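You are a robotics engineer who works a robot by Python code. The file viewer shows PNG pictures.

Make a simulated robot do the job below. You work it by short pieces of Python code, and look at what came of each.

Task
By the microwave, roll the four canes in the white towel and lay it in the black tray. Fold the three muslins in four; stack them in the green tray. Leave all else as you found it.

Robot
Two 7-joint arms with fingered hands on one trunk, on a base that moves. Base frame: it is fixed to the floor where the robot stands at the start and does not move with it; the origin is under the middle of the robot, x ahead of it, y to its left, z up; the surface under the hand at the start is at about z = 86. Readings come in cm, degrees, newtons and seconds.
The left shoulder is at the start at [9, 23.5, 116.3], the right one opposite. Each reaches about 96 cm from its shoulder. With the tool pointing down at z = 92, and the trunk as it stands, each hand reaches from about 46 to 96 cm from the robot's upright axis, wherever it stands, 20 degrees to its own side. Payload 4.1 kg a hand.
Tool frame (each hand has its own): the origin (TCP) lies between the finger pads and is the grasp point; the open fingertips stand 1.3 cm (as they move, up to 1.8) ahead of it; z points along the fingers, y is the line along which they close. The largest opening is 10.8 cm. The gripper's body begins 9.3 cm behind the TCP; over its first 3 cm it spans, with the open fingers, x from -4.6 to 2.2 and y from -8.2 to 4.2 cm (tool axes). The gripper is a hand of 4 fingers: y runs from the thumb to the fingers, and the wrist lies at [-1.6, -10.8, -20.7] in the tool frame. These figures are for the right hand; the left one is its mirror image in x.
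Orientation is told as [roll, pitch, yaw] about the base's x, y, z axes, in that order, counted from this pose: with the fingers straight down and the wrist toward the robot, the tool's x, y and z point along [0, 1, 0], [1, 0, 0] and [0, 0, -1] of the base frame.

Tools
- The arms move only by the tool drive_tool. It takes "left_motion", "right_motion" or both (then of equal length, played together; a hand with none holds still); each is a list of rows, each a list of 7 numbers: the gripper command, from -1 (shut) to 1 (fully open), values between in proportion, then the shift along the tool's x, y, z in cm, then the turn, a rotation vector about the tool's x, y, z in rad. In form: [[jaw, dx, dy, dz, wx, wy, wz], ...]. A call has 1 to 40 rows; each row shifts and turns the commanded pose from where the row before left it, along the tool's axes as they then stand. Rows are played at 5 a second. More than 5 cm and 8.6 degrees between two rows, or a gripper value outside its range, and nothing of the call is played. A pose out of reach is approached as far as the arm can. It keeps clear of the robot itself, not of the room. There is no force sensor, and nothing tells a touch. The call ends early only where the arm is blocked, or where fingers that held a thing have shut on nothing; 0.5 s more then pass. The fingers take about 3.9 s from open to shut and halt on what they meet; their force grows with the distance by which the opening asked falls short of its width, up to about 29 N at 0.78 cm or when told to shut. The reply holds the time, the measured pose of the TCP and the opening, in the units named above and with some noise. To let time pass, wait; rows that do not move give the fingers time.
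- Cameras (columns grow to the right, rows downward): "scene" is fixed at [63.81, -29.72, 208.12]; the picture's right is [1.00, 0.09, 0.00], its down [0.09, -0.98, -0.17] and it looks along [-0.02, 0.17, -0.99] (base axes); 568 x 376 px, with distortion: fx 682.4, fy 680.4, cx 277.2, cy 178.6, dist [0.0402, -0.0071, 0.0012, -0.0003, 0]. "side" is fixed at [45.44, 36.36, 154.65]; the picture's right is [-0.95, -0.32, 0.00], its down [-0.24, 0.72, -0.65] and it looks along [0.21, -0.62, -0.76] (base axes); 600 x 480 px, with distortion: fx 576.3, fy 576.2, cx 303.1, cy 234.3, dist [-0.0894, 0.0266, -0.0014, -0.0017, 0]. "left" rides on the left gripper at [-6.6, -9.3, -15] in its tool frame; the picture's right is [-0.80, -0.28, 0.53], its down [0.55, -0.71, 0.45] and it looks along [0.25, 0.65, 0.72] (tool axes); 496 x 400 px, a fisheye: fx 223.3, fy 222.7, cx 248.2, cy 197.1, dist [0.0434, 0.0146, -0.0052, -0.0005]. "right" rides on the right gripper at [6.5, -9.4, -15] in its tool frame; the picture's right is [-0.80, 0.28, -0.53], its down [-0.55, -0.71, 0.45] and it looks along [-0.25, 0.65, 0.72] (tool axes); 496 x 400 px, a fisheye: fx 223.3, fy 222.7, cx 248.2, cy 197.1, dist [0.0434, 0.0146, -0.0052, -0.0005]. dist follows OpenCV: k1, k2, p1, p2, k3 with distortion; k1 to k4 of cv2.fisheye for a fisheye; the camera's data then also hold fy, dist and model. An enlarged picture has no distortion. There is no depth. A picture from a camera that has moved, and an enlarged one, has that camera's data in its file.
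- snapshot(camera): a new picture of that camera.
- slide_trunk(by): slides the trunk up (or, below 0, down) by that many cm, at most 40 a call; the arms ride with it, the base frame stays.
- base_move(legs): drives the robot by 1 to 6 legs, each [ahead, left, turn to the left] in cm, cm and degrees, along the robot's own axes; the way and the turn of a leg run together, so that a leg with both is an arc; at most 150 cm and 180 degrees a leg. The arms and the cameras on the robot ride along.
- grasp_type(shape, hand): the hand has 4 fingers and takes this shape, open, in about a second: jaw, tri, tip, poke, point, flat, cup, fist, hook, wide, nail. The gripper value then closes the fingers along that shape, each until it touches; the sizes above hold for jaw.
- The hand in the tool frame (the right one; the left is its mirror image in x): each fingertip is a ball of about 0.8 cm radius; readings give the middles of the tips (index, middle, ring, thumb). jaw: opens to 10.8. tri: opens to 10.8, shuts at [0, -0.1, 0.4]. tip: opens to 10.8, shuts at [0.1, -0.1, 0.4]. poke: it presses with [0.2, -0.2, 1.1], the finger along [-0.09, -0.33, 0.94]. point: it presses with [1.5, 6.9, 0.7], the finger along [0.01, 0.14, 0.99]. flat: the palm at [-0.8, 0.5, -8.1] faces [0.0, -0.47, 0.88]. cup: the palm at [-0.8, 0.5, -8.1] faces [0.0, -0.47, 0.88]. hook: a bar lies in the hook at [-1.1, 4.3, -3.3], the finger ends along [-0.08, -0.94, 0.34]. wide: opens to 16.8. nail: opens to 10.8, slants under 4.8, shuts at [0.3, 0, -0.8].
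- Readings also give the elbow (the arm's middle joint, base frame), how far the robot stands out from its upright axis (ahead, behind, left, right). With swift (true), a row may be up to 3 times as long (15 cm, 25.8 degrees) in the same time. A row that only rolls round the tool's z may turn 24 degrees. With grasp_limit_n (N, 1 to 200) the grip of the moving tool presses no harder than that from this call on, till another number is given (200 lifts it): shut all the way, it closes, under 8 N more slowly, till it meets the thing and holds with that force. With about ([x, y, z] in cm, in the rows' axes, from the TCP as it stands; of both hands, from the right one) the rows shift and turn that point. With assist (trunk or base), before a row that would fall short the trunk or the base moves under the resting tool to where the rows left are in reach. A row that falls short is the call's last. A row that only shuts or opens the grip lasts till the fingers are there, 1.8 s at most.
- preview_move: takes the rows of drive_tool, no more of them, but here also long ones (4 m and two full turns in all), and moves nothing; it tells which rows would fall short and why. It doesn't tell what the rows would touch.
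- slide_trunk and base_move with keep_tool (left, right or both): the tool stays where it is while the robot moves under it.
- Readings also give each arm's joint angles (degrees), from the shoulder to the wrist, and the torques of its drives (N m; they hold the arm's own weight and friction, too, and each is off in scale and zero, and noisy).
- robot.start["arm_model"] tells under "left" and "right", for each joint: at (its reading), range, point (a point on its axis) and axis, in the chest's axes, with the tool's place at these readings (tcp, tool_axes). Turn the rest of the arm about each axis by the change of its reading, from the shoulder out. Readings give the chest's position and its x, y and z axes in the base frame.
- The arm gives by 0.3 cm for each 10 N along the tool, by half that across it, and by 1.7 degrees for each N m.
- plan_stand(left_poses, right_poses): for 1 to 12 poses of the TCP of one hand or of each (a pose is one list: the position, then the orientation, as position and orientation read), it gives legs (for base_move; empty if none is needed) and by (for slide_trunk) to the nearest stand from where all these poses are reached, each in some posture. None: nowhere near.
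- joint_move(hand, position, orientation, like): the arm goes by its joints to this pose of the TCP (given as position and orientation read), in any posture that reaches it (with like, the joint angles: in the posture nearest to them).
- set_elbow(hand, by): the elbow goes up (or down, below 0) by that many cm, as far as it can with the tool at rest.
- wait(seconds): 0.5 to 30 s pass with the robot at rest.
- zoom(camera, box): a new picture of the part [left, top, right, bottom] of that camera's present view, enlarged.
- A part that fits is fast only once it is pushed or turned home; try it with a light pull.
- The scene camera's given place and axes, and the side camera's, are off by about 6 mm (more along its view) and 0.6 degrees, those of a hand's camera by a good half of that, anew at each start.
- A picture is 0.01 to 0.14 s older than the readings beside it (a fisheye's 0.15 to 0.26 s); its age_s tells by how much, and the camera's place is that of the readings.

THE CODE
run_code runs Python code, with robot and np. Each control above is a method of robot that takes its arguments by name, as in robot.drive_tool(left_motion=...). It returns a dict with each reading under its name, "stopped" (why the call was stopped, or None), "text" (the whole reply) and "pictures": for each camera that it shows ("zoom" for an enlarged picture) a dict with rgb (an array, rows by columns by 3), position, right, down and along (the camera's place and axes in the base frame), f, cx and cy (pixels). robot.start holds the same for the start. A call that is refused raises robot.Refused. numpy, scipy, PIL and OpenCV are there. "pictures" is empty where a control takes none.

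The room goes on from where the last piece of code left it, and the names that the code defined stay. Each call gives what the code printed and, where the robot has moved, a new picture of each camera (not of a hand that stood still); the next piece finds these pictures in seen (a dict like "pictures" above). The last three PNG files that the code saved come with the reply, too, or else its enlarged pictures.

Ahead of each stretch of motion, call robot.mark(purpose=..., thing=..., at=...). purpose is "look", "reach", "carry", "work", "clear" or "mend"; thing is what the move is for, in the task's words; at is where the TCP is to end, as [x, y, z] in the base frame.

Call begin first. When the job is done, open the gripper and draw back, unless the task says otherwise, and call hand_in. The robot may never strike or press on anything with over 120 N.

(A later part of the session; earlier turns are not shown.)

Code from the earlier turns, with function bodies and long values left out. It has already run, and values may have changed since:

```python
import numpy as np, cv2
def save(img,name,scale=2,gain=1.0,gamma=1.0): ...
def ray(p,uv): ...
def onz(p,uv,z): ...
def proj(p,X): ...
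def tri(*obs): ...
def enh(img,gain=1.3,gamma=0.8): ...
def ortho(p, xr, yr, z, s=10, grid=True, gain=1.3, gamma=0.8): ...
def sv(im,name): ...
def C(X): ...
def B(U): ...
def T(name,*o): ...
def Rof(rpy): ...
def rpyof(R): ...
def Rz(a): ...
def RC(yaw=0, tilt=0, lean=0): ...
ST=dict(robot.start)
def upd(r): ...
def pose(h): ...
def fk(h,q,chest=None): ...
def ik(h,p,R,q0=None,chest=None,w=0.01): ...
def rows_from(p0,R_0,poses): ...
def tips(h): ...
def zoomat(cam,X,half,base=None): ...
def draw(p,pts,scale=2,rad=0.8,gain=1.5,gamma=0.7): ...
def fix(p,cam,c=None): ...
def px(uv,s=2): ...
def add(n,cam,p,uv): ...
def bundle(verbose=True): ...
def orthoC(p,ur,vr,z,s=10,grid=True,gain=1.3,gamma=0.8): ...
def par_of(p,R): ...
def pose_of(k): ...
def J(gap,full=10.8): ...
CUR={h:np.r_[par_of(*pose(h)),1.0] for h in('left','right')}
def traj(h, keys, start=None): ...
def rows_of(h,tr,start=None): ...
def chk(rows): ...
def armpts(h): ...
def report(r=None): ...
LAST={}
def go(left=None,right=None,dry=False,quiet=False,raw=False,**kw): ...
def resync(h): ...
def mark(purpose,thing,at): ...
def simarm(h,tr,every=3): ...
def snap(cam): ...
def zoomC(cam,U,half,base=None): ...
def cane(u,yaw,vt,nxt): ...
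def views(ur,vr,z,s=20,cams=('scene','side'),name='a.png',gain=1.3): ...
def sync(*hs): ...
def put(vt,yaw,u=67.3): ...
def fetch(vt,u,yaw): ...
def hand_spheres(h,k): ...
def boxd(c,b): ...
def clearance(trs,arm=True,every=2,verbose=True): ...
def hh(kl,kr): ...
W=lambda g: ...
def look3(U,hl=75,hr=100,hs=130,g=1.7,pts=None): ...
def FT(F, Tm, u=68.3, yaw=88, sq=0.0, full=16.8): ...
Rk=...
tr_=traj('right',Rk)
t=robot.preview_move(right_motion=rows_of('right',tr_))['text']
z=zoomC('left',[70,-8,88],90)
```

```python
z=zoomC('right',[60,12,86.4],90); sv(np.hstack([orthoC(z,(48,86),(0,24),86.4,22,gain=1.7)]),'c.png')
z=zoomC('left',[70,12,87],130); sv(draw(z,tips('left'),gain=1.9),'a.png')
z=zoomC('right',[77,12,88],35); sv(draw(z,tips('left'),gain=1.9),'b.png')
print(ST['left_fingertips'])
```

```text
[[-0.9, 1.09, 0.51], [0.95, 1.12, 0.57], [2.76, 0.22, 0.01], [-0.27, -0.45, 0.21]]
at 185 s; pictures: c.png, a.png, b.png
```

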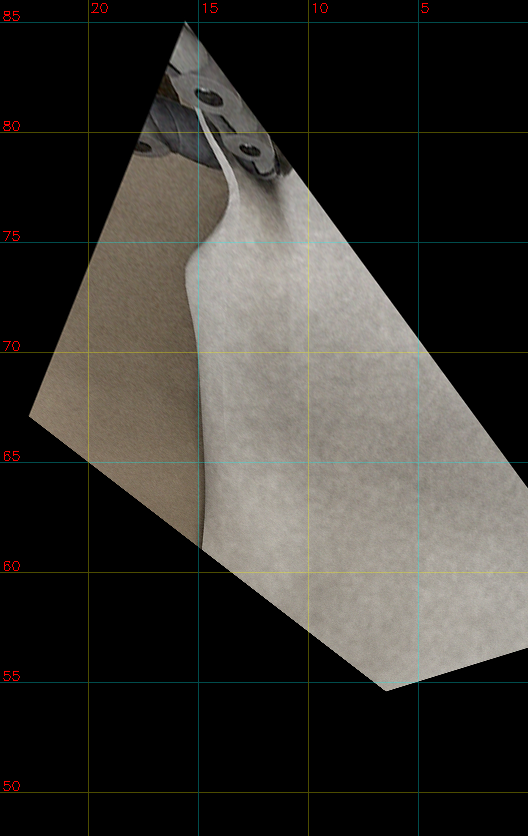

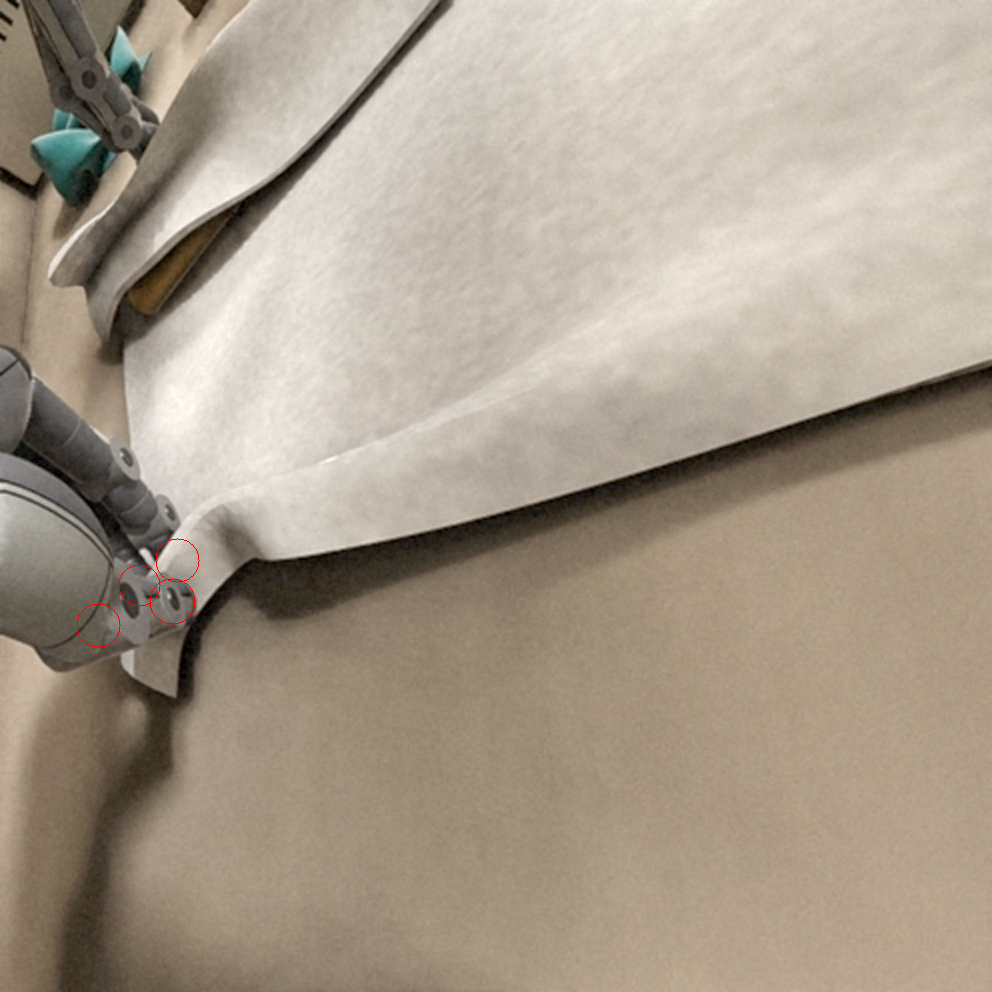

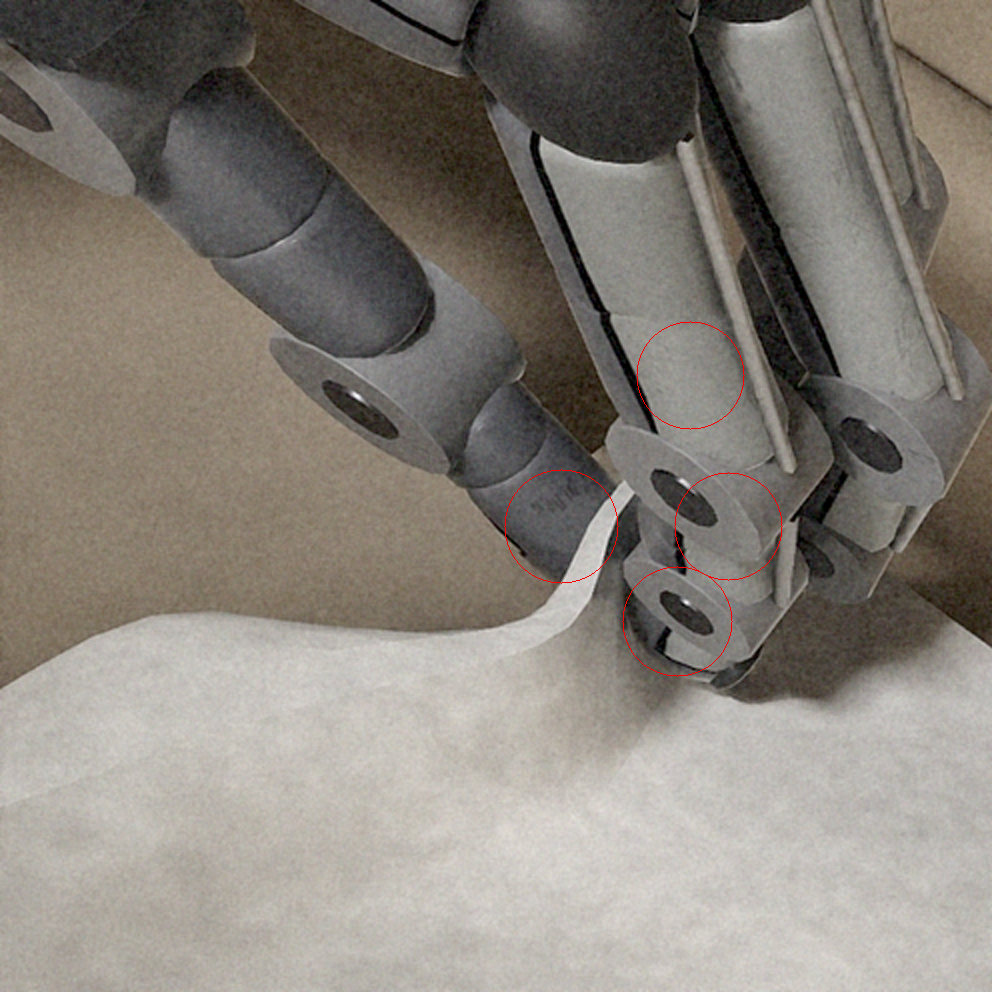

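```python
Rk=[(3,[67.5,-9.9,90.3,10,1.5,6]),(3,[66.5,-8,93.3,20,1,4]),(12,[57.8,11.0,90.5,76,-1.5,0,J(8)]),(3,[57.7,11.5,88.2,78,-1.5,0])]
tr_=traj('right',Rk); clearance({'right':tr_},every=1); print(chk(rows_of('right',tr_)))
t=robot.preview_move(right_motion=rows_of('right',tr_))['text']; print(t); assert 'every row' in t
mark('reach','white towel',[57.7,11.5,88.2])
go(right=Rk)
print(C(tips('right')).round(1))
z=zoomC('right',[57,11,87],95); sv(orthoC(z,(50,70),(0,20),86.4,40,gain=1.8),'c.png'); LAST['zr']=z
z=zoomC('left',[70,-8,88],90); sv(draw(z,tips('right'),gain=1.7),'a.png')
views((46,90),(-30,15),87.5,14,name='b.png')
```

```text
close: {} hands (2.9, 18, (np.int64(10), np.int64(0)))
(np.float64(2.34), np.float64(5.95))
every row is in reach
right fingertips at the last pose, as now bent (base frame): [[52.3, 31.0, 87.6], [54.2, 31.1, 87.5], [56.0, 31.2, 87.8], [54.2, 18.8, 88.1]]
t 189.7 wall 34.3 stopped None
left [ 77.6  12.4  88.6 -75.2   4.9  20.9] err [ 0.02  0.1   0.04 -0.2  -0.1  -0.1 ] gap 0.05 elbow [ 43.  46. 108.] q [49.2, 65.8, -50.7, 103.0, 72.2, -43.4, -21.1]
right [57.7 11.6 88.1 77.6 -2.   0.1] err [ 0.02  0.07 -0.14 -0.4  -0.5   0.1 ] gap 8.11 elbow [ 41. -29. 111.] q [82.8, 12.8, -76.0, 90.6, 80.4, -52.3, 2.3]
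[[57.9 16.4 87.4]
 [59.7 16.1 87.5]
 [61.4 15.6 87.9]
 [57.2  6.8 88. ]]
at 190 s; pictures: scene, right, side, c.png, a.png, b.png
```

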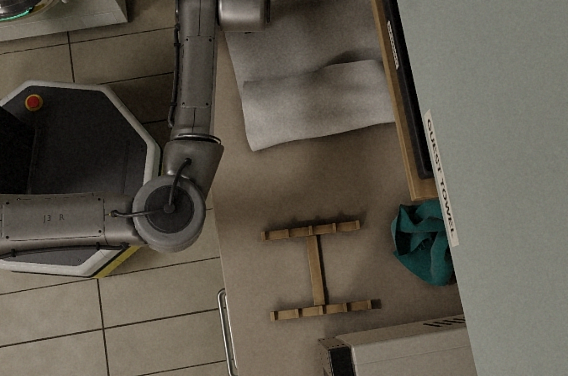

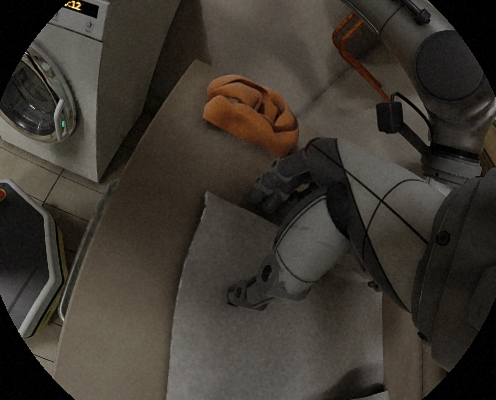

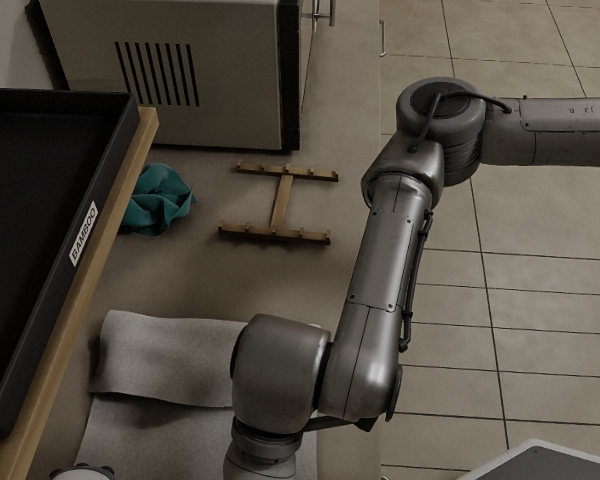

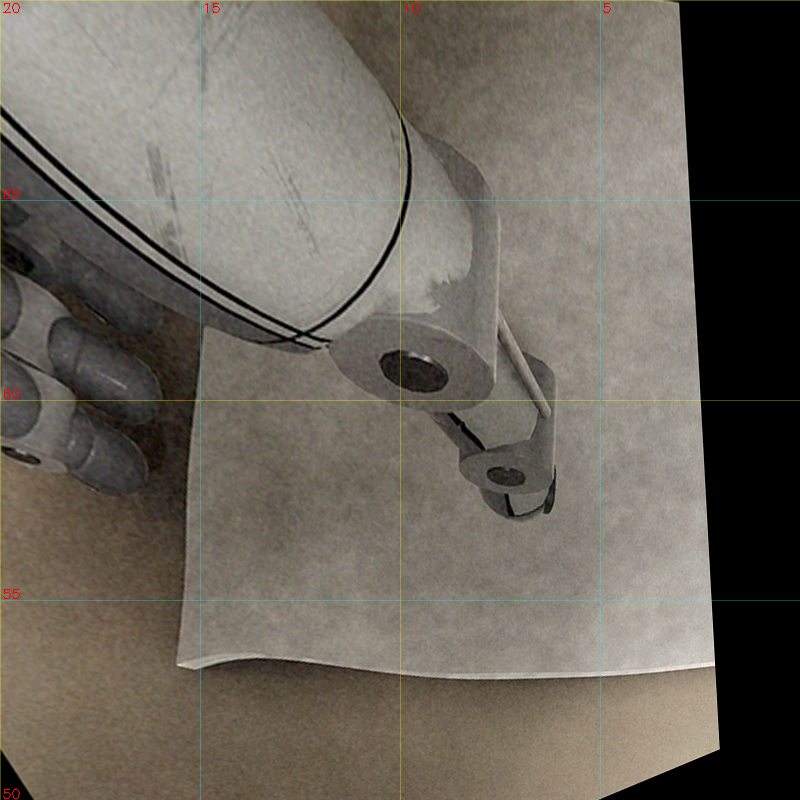

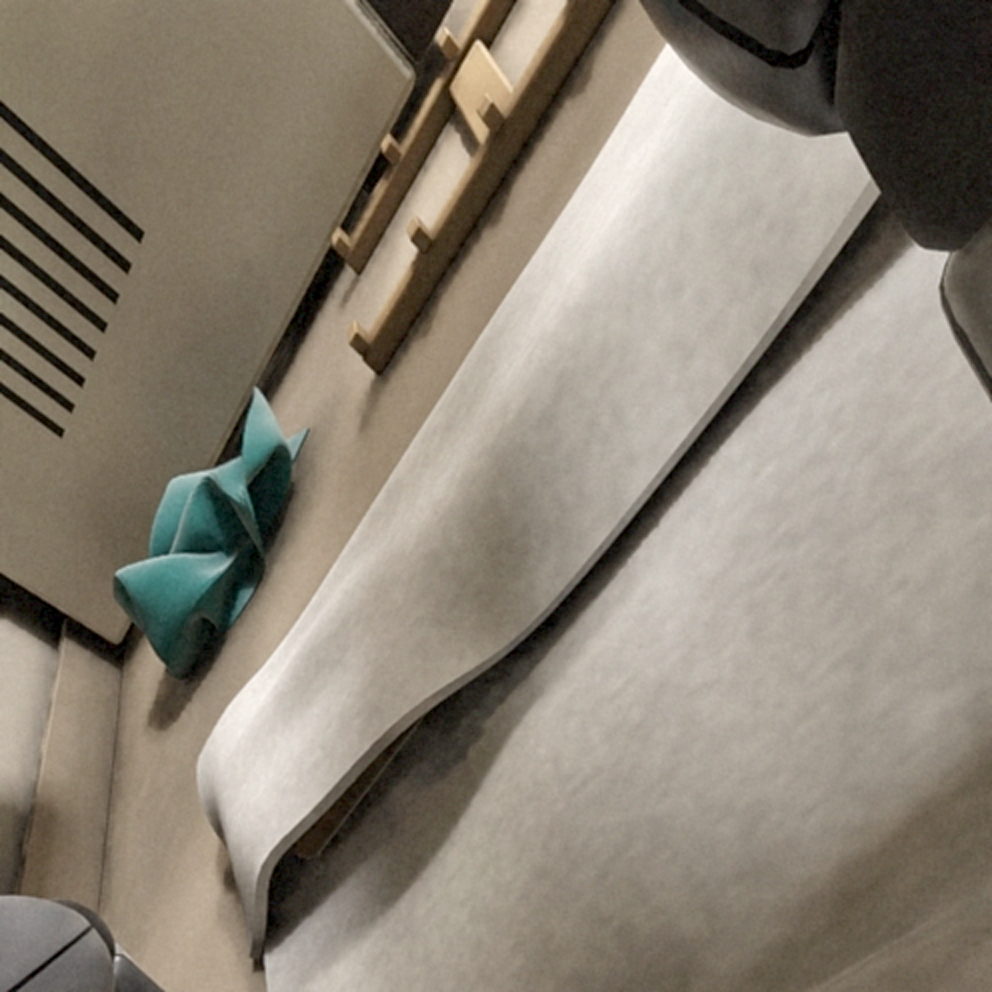

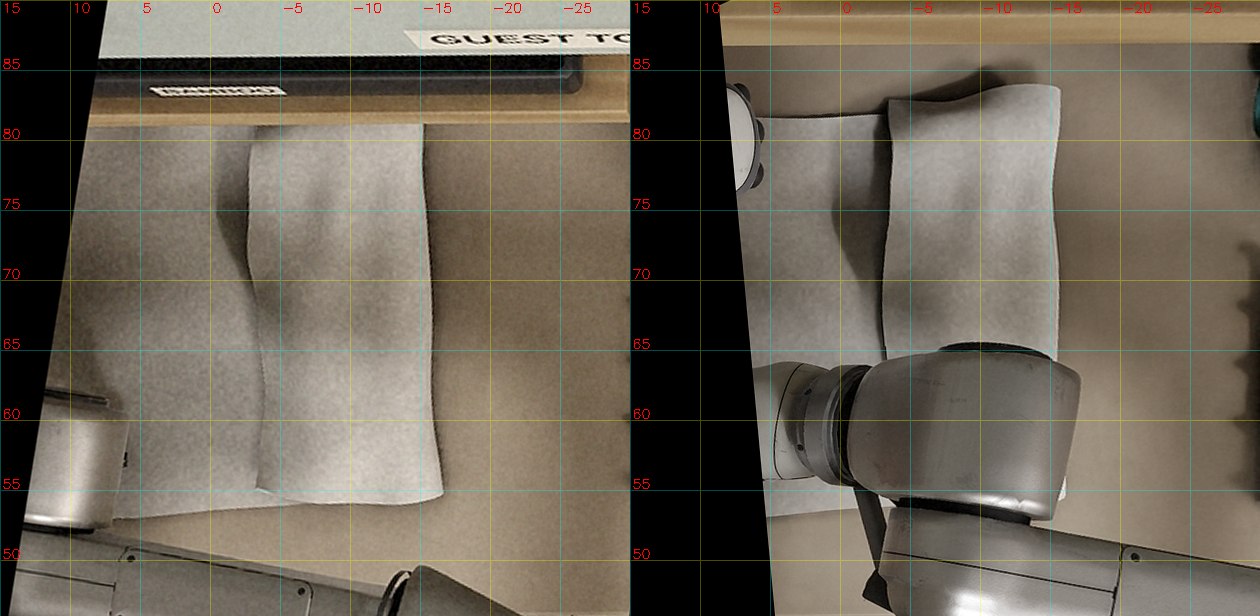

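```python
sync('right'); CUR['right'][6]=J(8)
mark('work','white towel',[57.0,8.0,87.2])
n=18; tr=list(traj('right',[(3,[57.7,11.7,87.1,78,-1.5,0])]))
for i in range(1,n+1):
    g=8*(1-i/n); s=(8-g)/2*0.92
    tr.append([57.7-0.2*s,11.7-0.98*s,87.1+0.1*(i/n)**3,78,-1.5-0.5*i/n,0,J(g)])
tr+= [tr[-1]]*2
try: go(right=tr,raw=True,grasp_limit_n=200)
except Exception as e: print(e)
print(C(tips('right')).round(2),ST['right_fingertips'])
z=zoomC('right',[57,8,88],95); sv(draw(z,tips('right'),gain=1.7),'b.png'); LAST['zr']=z
```

```text
t 194.8 wall 43.4 stopped None
left [ 77.5  12.3  88.6 -75.3   4.9  20.8] err [-0.13  0.04  0.04 -0.3  -0.1  -0.2 ] gap 0.0 elbow [ 43.  46. 108.] q [49.1, 65.8, -50.7, 103.1, 72.3, -43.3, -21.1]
right [57.1  8.2 87.5 78.2 -1.4 -0.4] err [ 0.16  0.13  0.29  0.2   0.6  -0.4 ] gap 1.25 elbow [ 40. -33. 111.] q [81.0, 17.7, -76.8, 95.7, 79.6, -51.0, 1.6]
[[56.71  9.84 87.09]
 [58.39  9.48 87.02]
 [60.08  9.01 87.43]
 [56.87  7.83 87.51]] [[0.74, 1.51, 0.36], [-0.98, 1.5, 0.44], [-2.73, 1.37, 0.05], [0.17, -0.44, -0.01]]
at 195 s; pictures: scene, right, side, b.png
```

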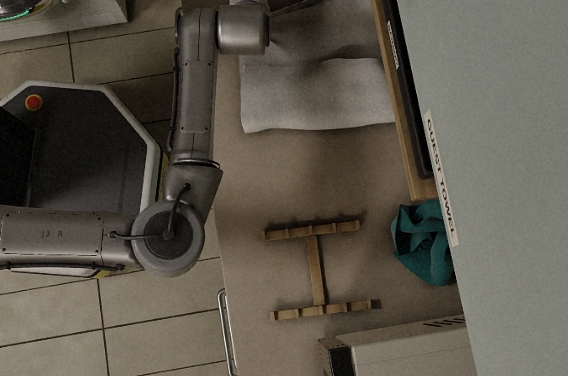

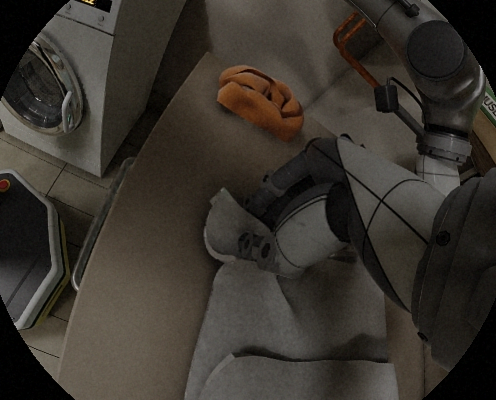

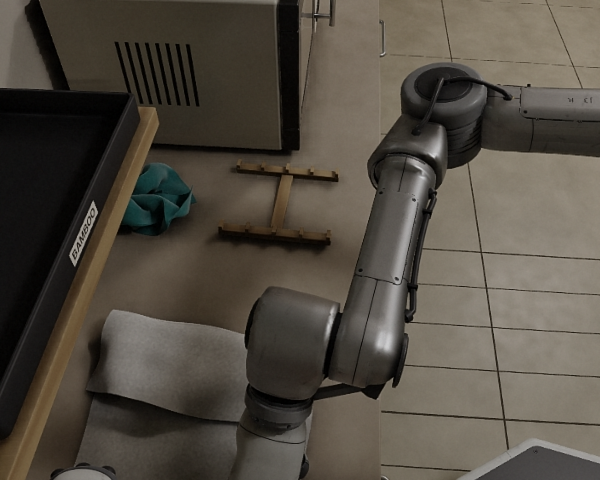

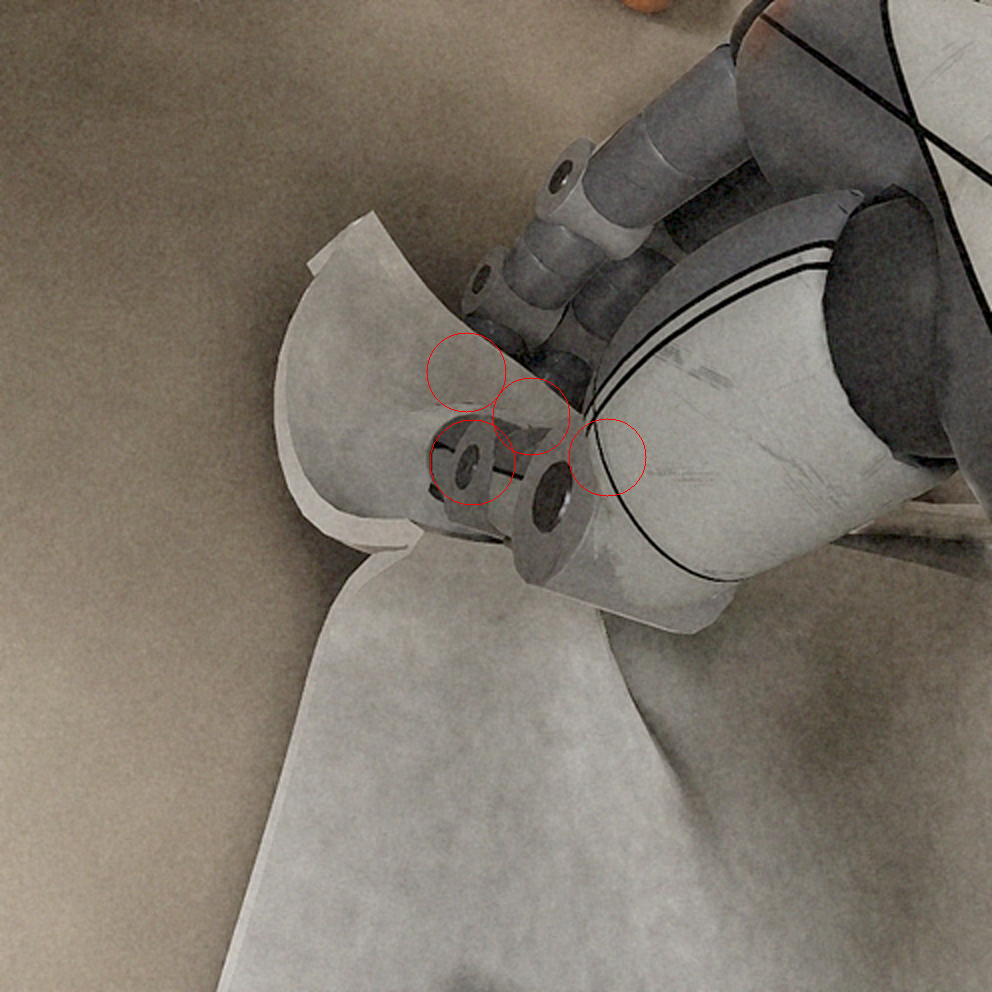

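```python
views((46,90),(-30,15),87.5,14,name='b.png')
z=zoomC('left',[72,6,88],130); sv(draw(z,tips('left'),gain=1.8),'a.png')
z=zoomC('right',[64,-4,87],130); sv(draw(z,tips('right'),gain=1.7),'c.png')
```

```text
at 195 s; pictures: b.png, a.png, c.png
```

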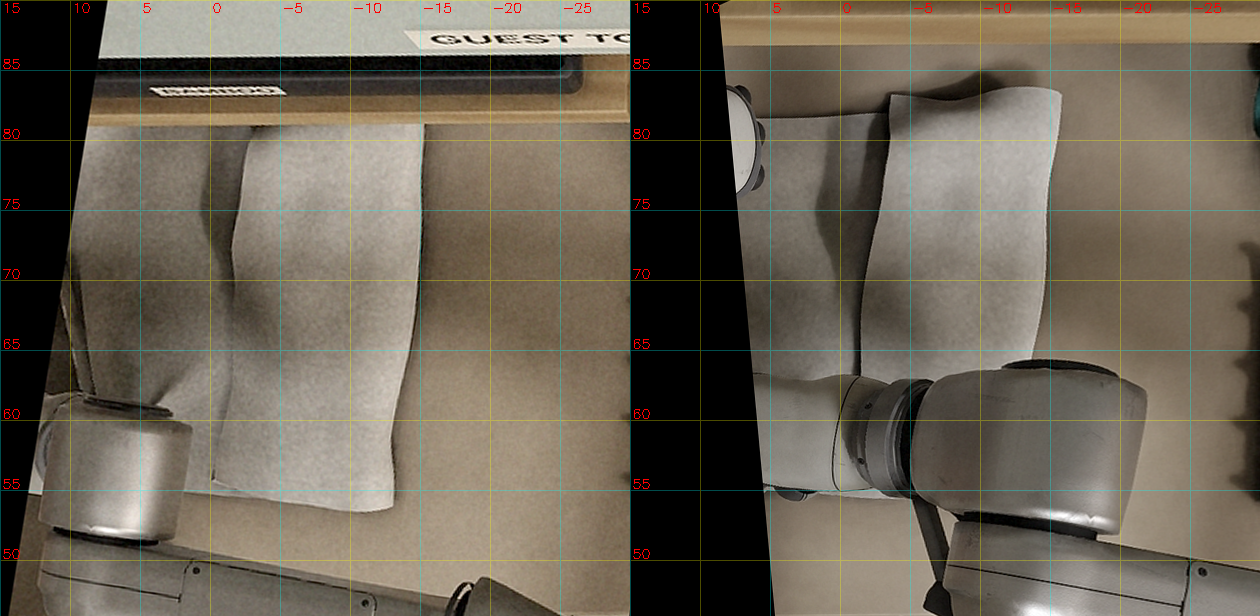

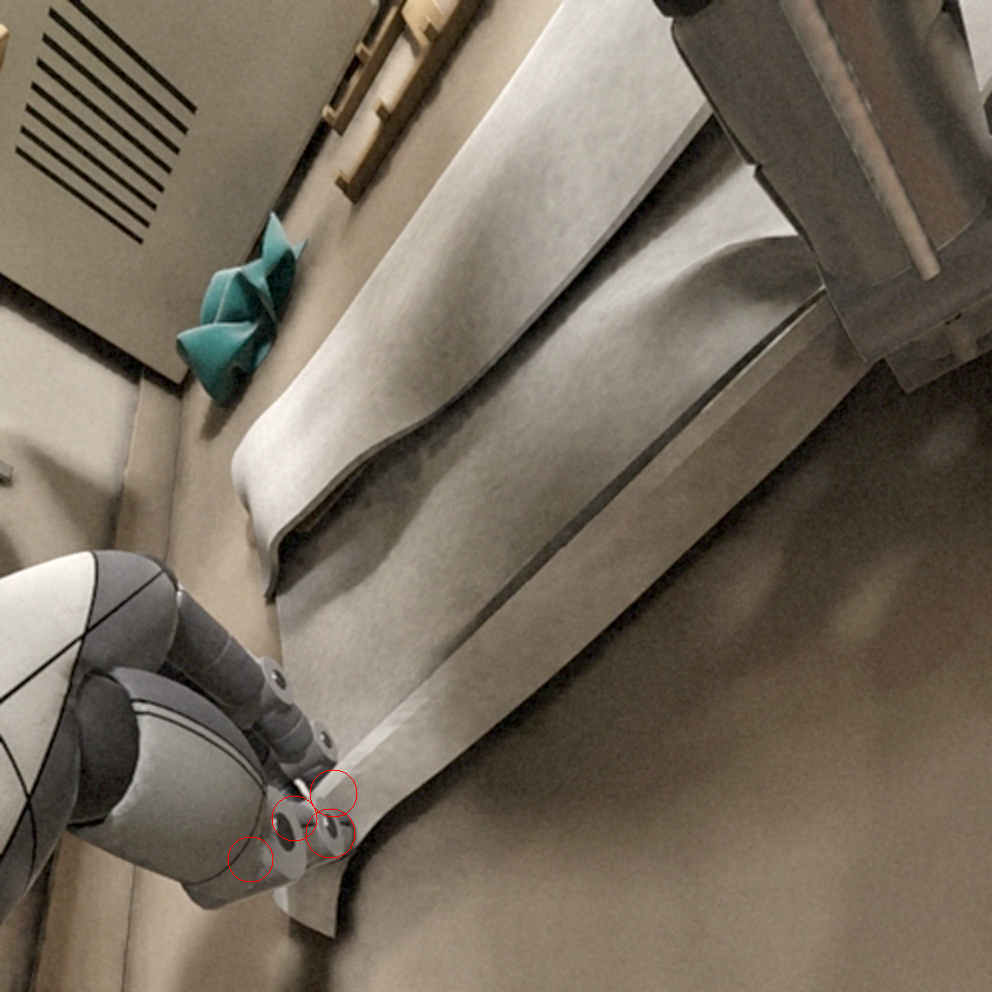

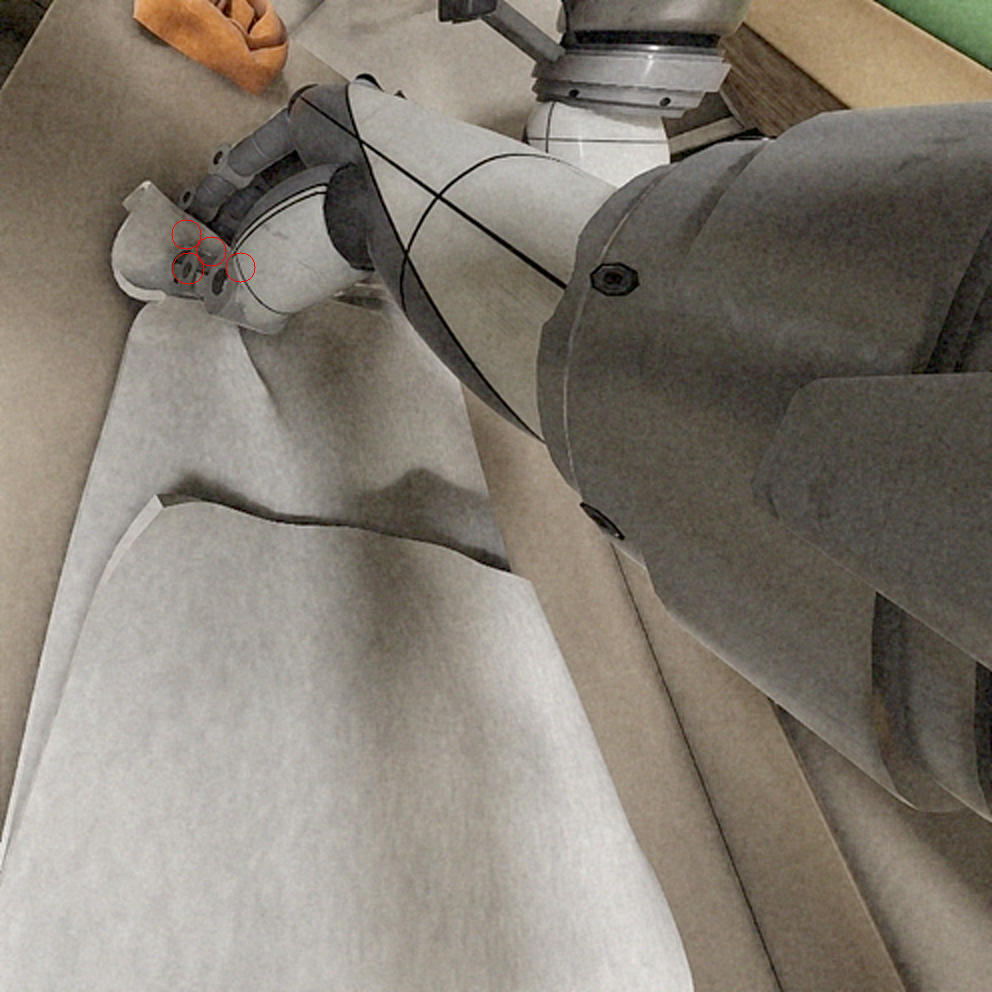

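```python
sync('left','right'); CUR['right'][6]=-1; CUR['left'][6]=-1
Lk=[(3,[77.0,11.2,91.5,-75,4,21]),(4,[75.0,7.5,96,-75,3,22]),(5,[72.4,1.8,101.0,-75,0,22]),(5,[72.1,-4.5,103.6,-75,-2,22])]
Rk=[(3,[57.0,7.8,90.7,77,0,0]),(4,[55.2,5.6,95,75,3,0]),(5,[52.7,0.8,99.7,73,6,0]),(5,[52.4,-4.5,102.0,72,9,0])]
tl_,tr_=traj('left',Lk),traj('right',Rk); clearance({'left':tl_,'right':tr_},every=1)
t=robot.preview_move(left_motion=rows_of('left',tl_),right_motion=rows_of('right',tr_))['text']; print(t); assert 'every row' in t
mark('work','white towel',[52.4,-4.5,102])
try: go(left=Lk,right=Rk)
except Exception as e: print(e)
z=zoomC('right',[64,-7,89],75); sv(draw(z,[],gain=1.5),'c.png'); LAST['zr']=z
z=zoomC('scene',[66,-6,89],85); sv(draw(z,[],gain=1.5),'a.png')
views((46,90),(-30,15),87.5,14,name='b.png')
```

```text
close: {('left', 'shelf'): (0.9, 5, 1), ('left', 'btray'): (2.6, 7, 1), ('left', 'gtray'): (3.0, 0, 9)} hands (3.9, 15, (np.int64(10), np.int64(0)))
every row is in reach
left fingertips at the last pose, as now bent (base frame): [[71.3, 11.6, 102.8], [72.8, 12.3, 103.4], [73.7, 13.7, 104.6], [70.9, 13.1, 103.3]]
right fingertips at the last pose, as now bent (base frame): [[51.0, 9.6, 101.7], [53.0, 9.5, 101.6], [54.7, 9.1, 101.9], [51.7, 7.6, 101.8]]
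t 199.3 wall 38.3 stopped None
left [ 72.3  -4.5 103.6 -74.6  -1.7  22.2] err [ 0.16 -0.04 -0.04  0.4   0.3   0.2 ] gap 0.0 elbow [ 50.  34. 114.] q [72.1, 52.6, -54.4, 109.2, 65.1, -69.0, 3.1]
right [ 52.4  -4.5 101.8  72.1   8.7   0.2] err [ 0.02 -0.04 -0.18  0.1  -0.3   0.2 ] gap 0.67 elbow [ 34. -49. 116.] q [79.7, 44.4, -63.3, 121.7, 86.1, -50.9, 9.1]
at 200 s; pictures: scene, right, left, side, c.png, a.png, b.png
```

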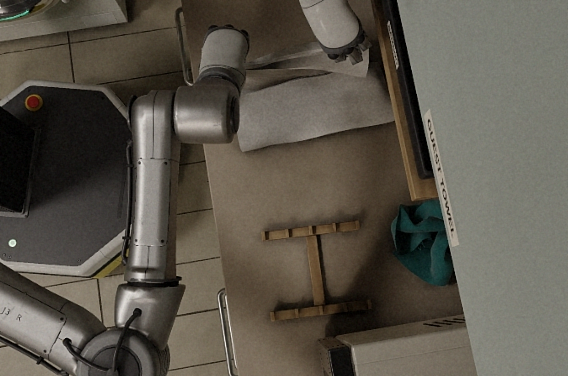

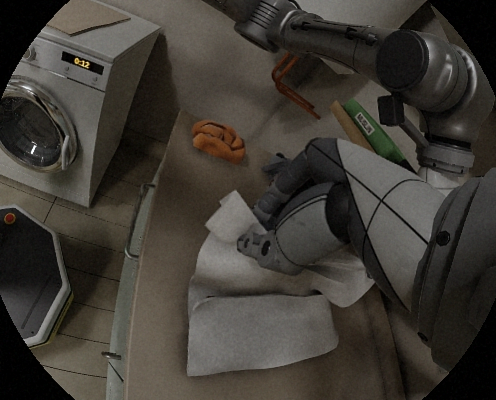

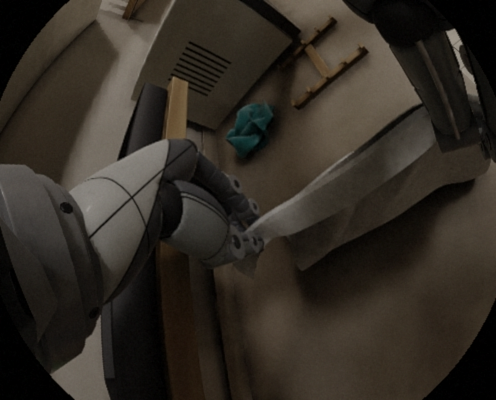

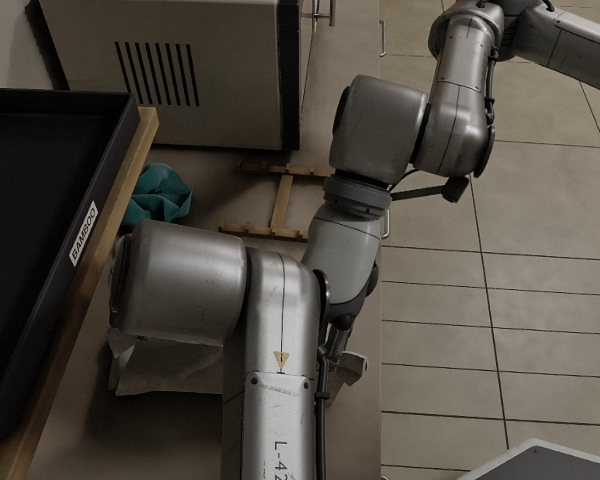

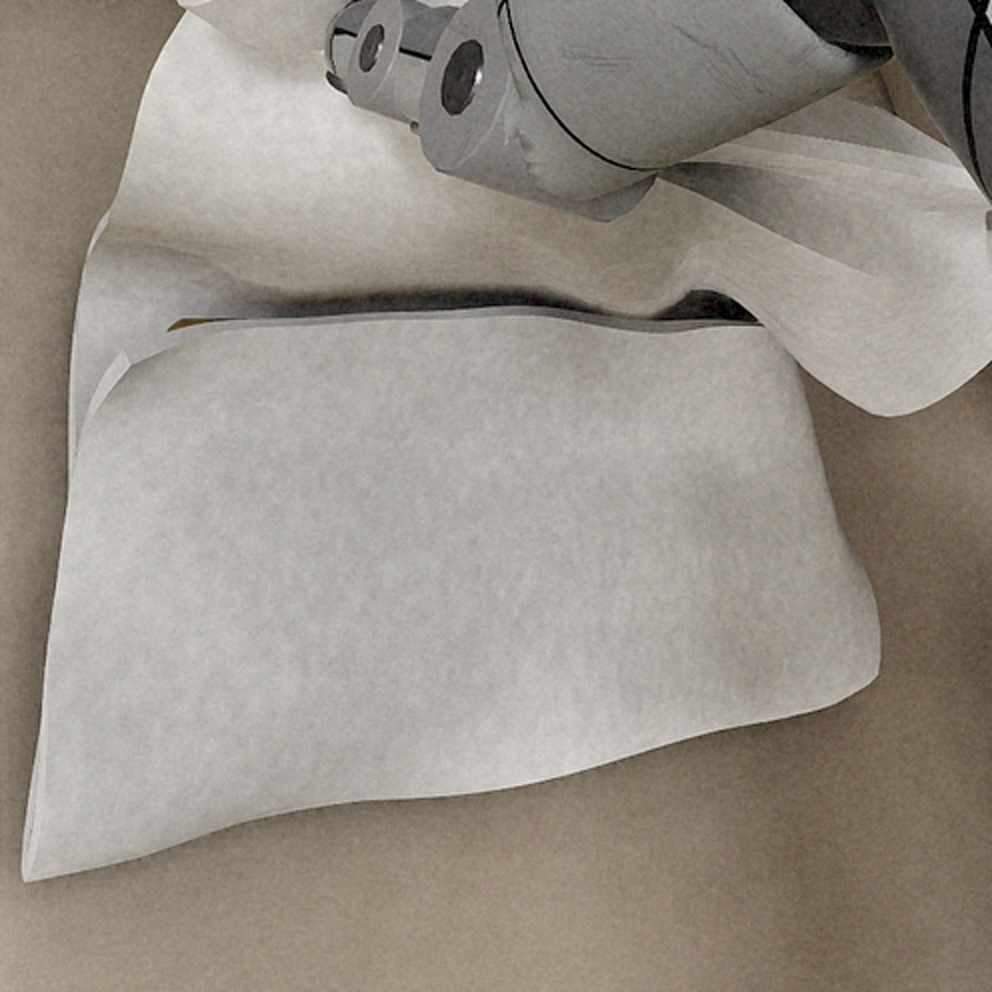

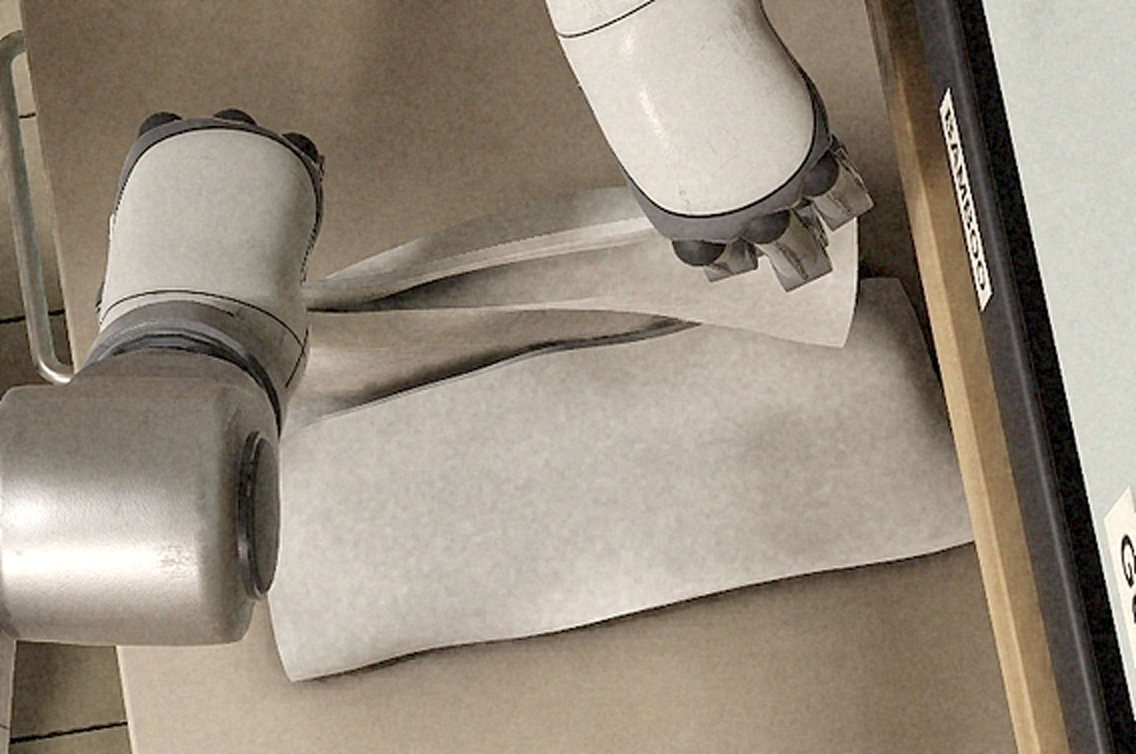

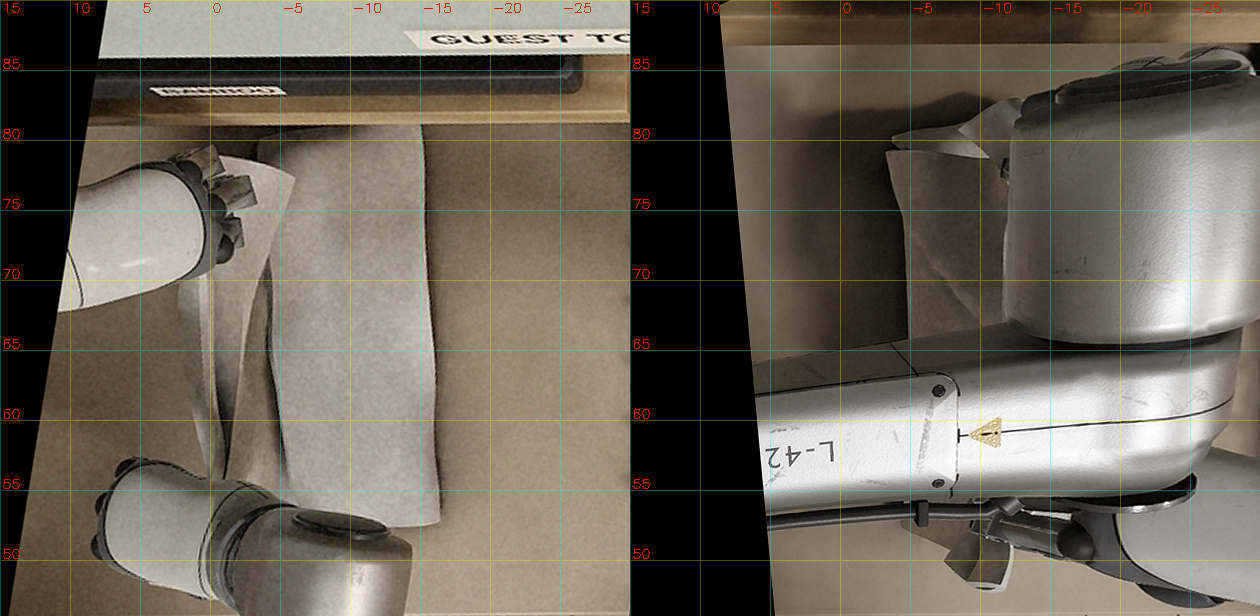

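```python
sync('left','right'); CUR['right'][6]=-1; CUR['left'][6]=-1
Lk=[(4,[72.4,-9.5,102.6,-75,-4,22]),(4,[73.3,-15,99.5,-75,-6,22]),(4,[75.2,-19,94.5,-75,-8,22]),(4,[76.8,-20.6,90.0,-75,-8,22])]
Rk=[(4,[52.7,-8.7,100.6,72,12,0]),(4,[53.5,-13,98.4,72,15,0]),(4,[55.2,-16.4,94.4,72,18,0]),(4,[56.4,-17.9,90.6,72,20,0])]
tl_,tr_=traj('left',Lk),traj('right',Rk); clearance({'left':tl_,'right':tr_},every=1)
t=robot.preview_move(left_motion=rows_of('left',tl_),right_motion=rows_of('right',tr_))['text']; print(t); assert 'every row' in t
mark('work','white towel',[56.4,-17.9,90.6])
try: go(left=Lk,right=Rk)
except Exception as e: print(e)
z=zoomC('right',[62,-13,89],120); sv(draw(z,[],gain=1.6),'c.png'); LAST['zr']=z
z=zoomC('left',[70,-13,89],140); sv(draw(z,[],gain=1.6),'a.png')
views((46,90),(-32,13),87.5,14,name='b.png')
```

```text
close: {('left', 'shelf'): (1.0, 10, 1), ('left', 'btray'): (2.4, 9, 1)} hands (2.3, 11, (np.int64(10), np.int64(0)))
every row is in reach
left fingertips at the last pose, as now bent (base frame): [[79.2, -2.9, 89.0], [80.9, -2.2, 89.6], [81.9, -0.8, 91.0], [79.2, -1.2, 89.7]]
right fingertips at the last pose, as now bent (base frame): [[58.8, -2.5, 90.6], [60.1, -2.7, 90.6], [61.7, -3.5, 91.0], [58.7, -4.4, 90.4]]
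t 204.2 wall 35.6 stopped None
left [ 76.6 -20.7  90.  -75.1  -8.1  22. ] err [-0.16 -0.12 -0.04 -0.1  -0.1   0.  ] gap 0.0 elbow [ 52.  16. 109.] q [76.0, 24.2, -67.2, 75.0, 56.9, -61.6, -1.3]
right [ 56.3 -18.1  90.6  72.1  19.8  -0.2] err [-0.07 -0.23  0.01  0.1  -0.2  -0.2 ] gap 0.6 elbow [ 25. -56. 108.] q [58.6, 54.3, -57.3, 112.4, 102.5, -41.6, -30.1]
at 205 s; pictures: scene, right, left, side, c.png, a.png, b.png
```

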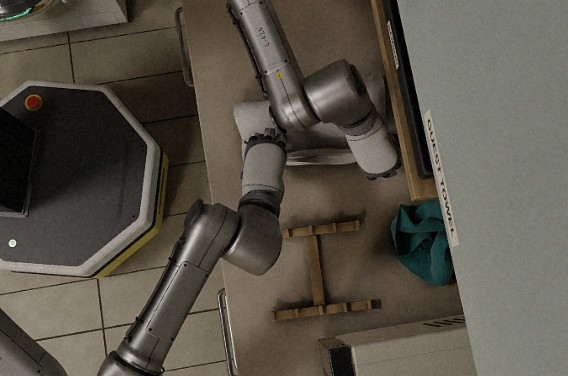

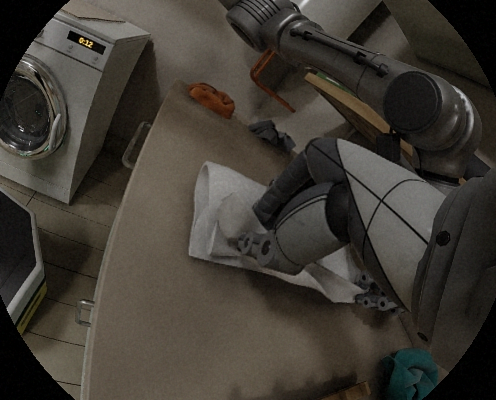

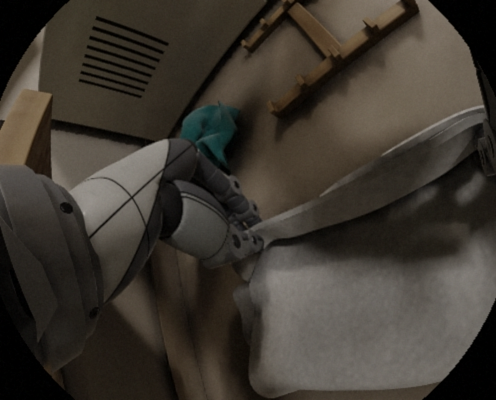

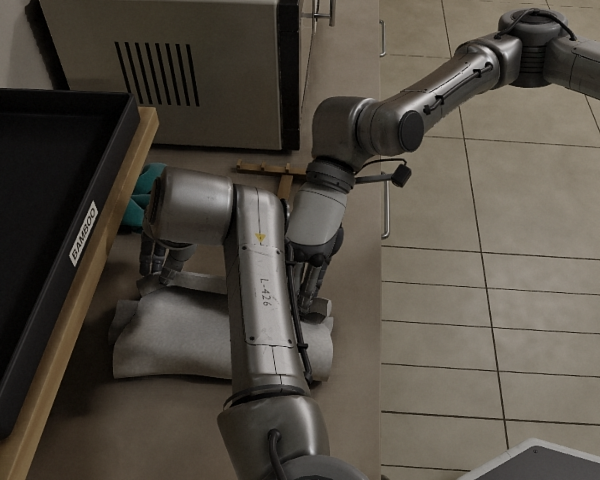

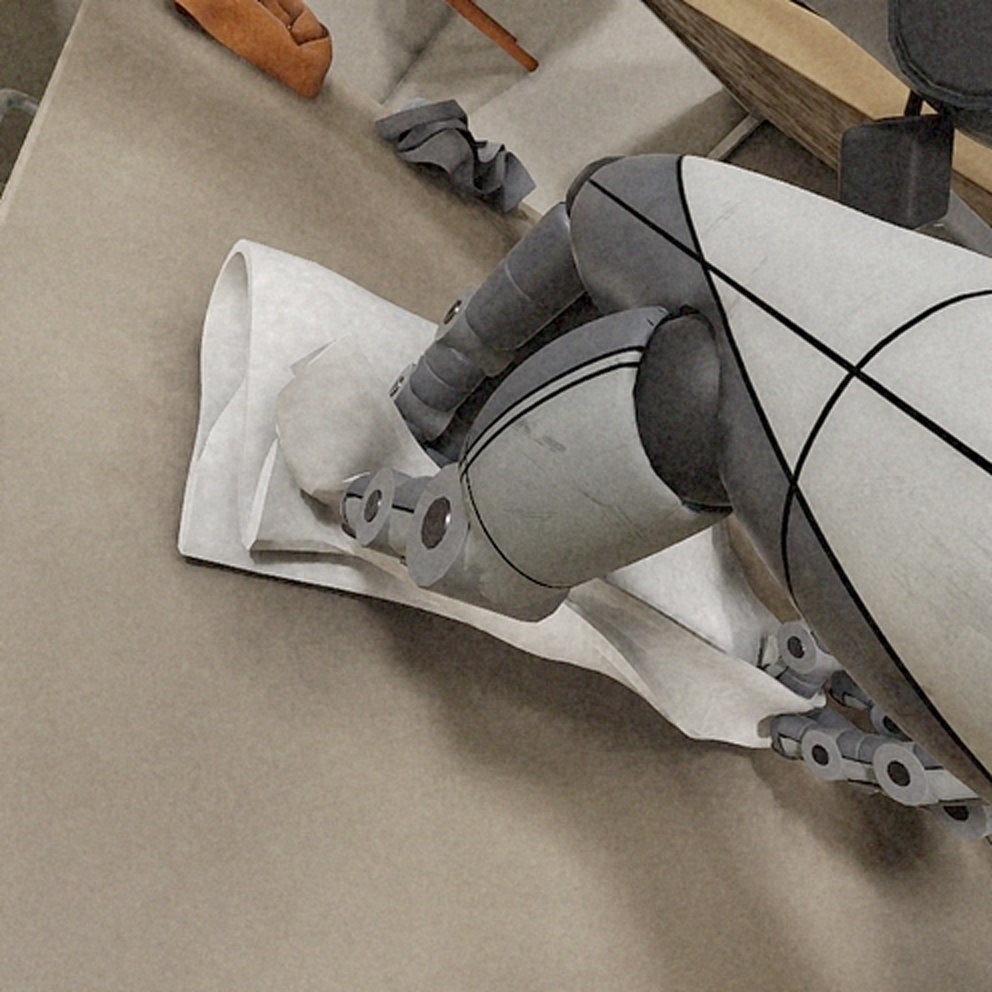

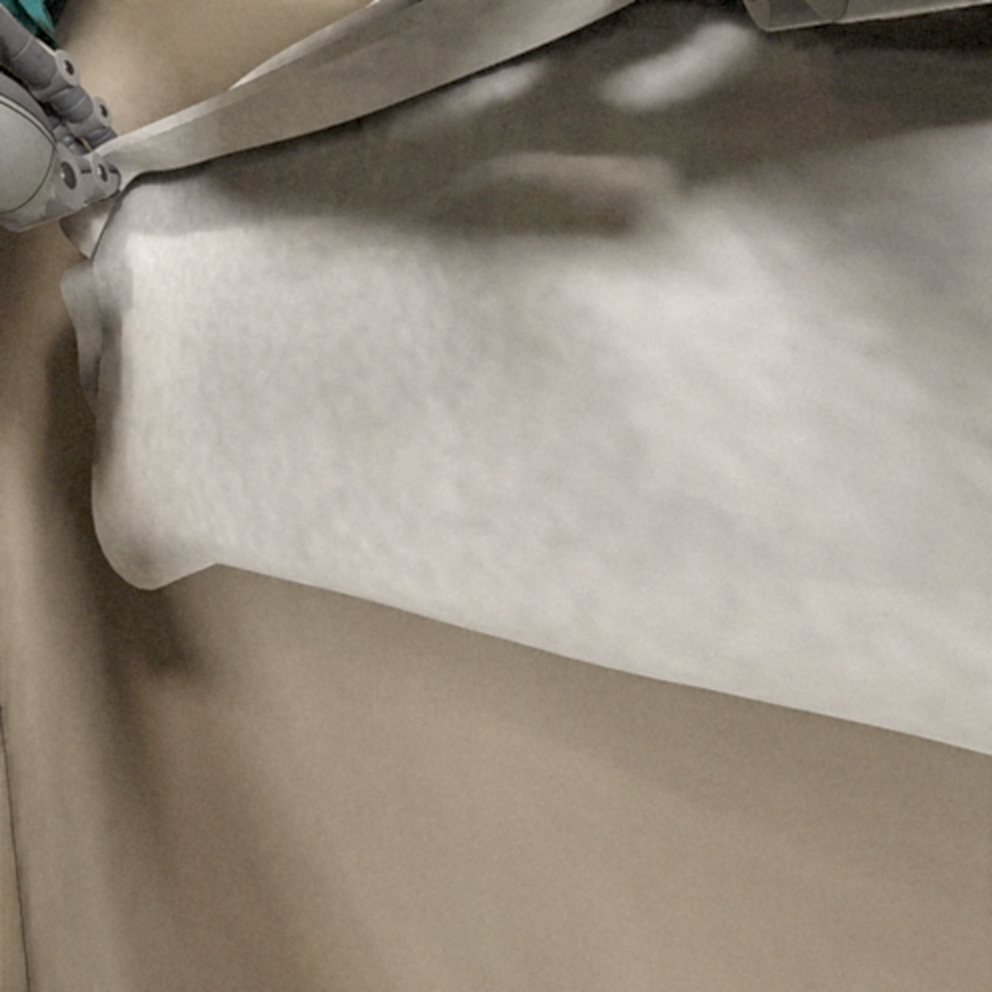

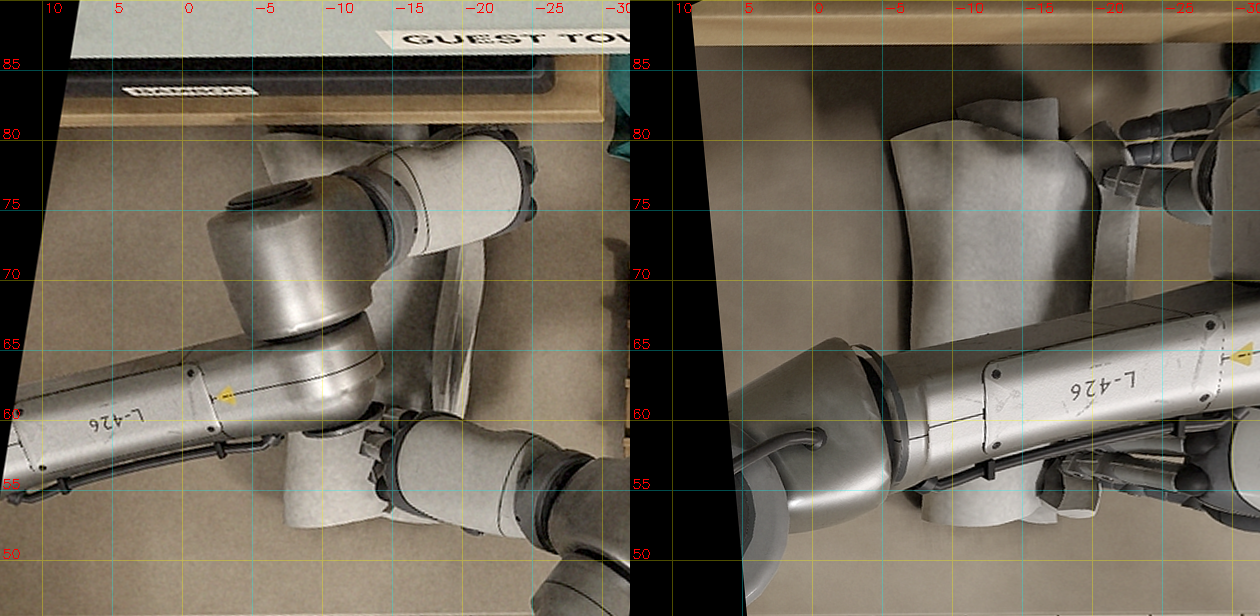

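```python
z=zoomC('right',[54.5,-14,88.5],55); sv(draw(z,tips('right'),gain=1.3),'c.png'); LAST['zr']=z
z=zoomC('side',[56,-14,89],45); sv(draw(z,tips('right'),gain=1.5),'a.png'); LAST['zs']=z
z=zoomC('side',[76,-16,89],55); sv(draw(z,tips('left'),gain=1.7),'b.png')
```

```text
at 205 s; pictures: c.png, a.png, b.png
```

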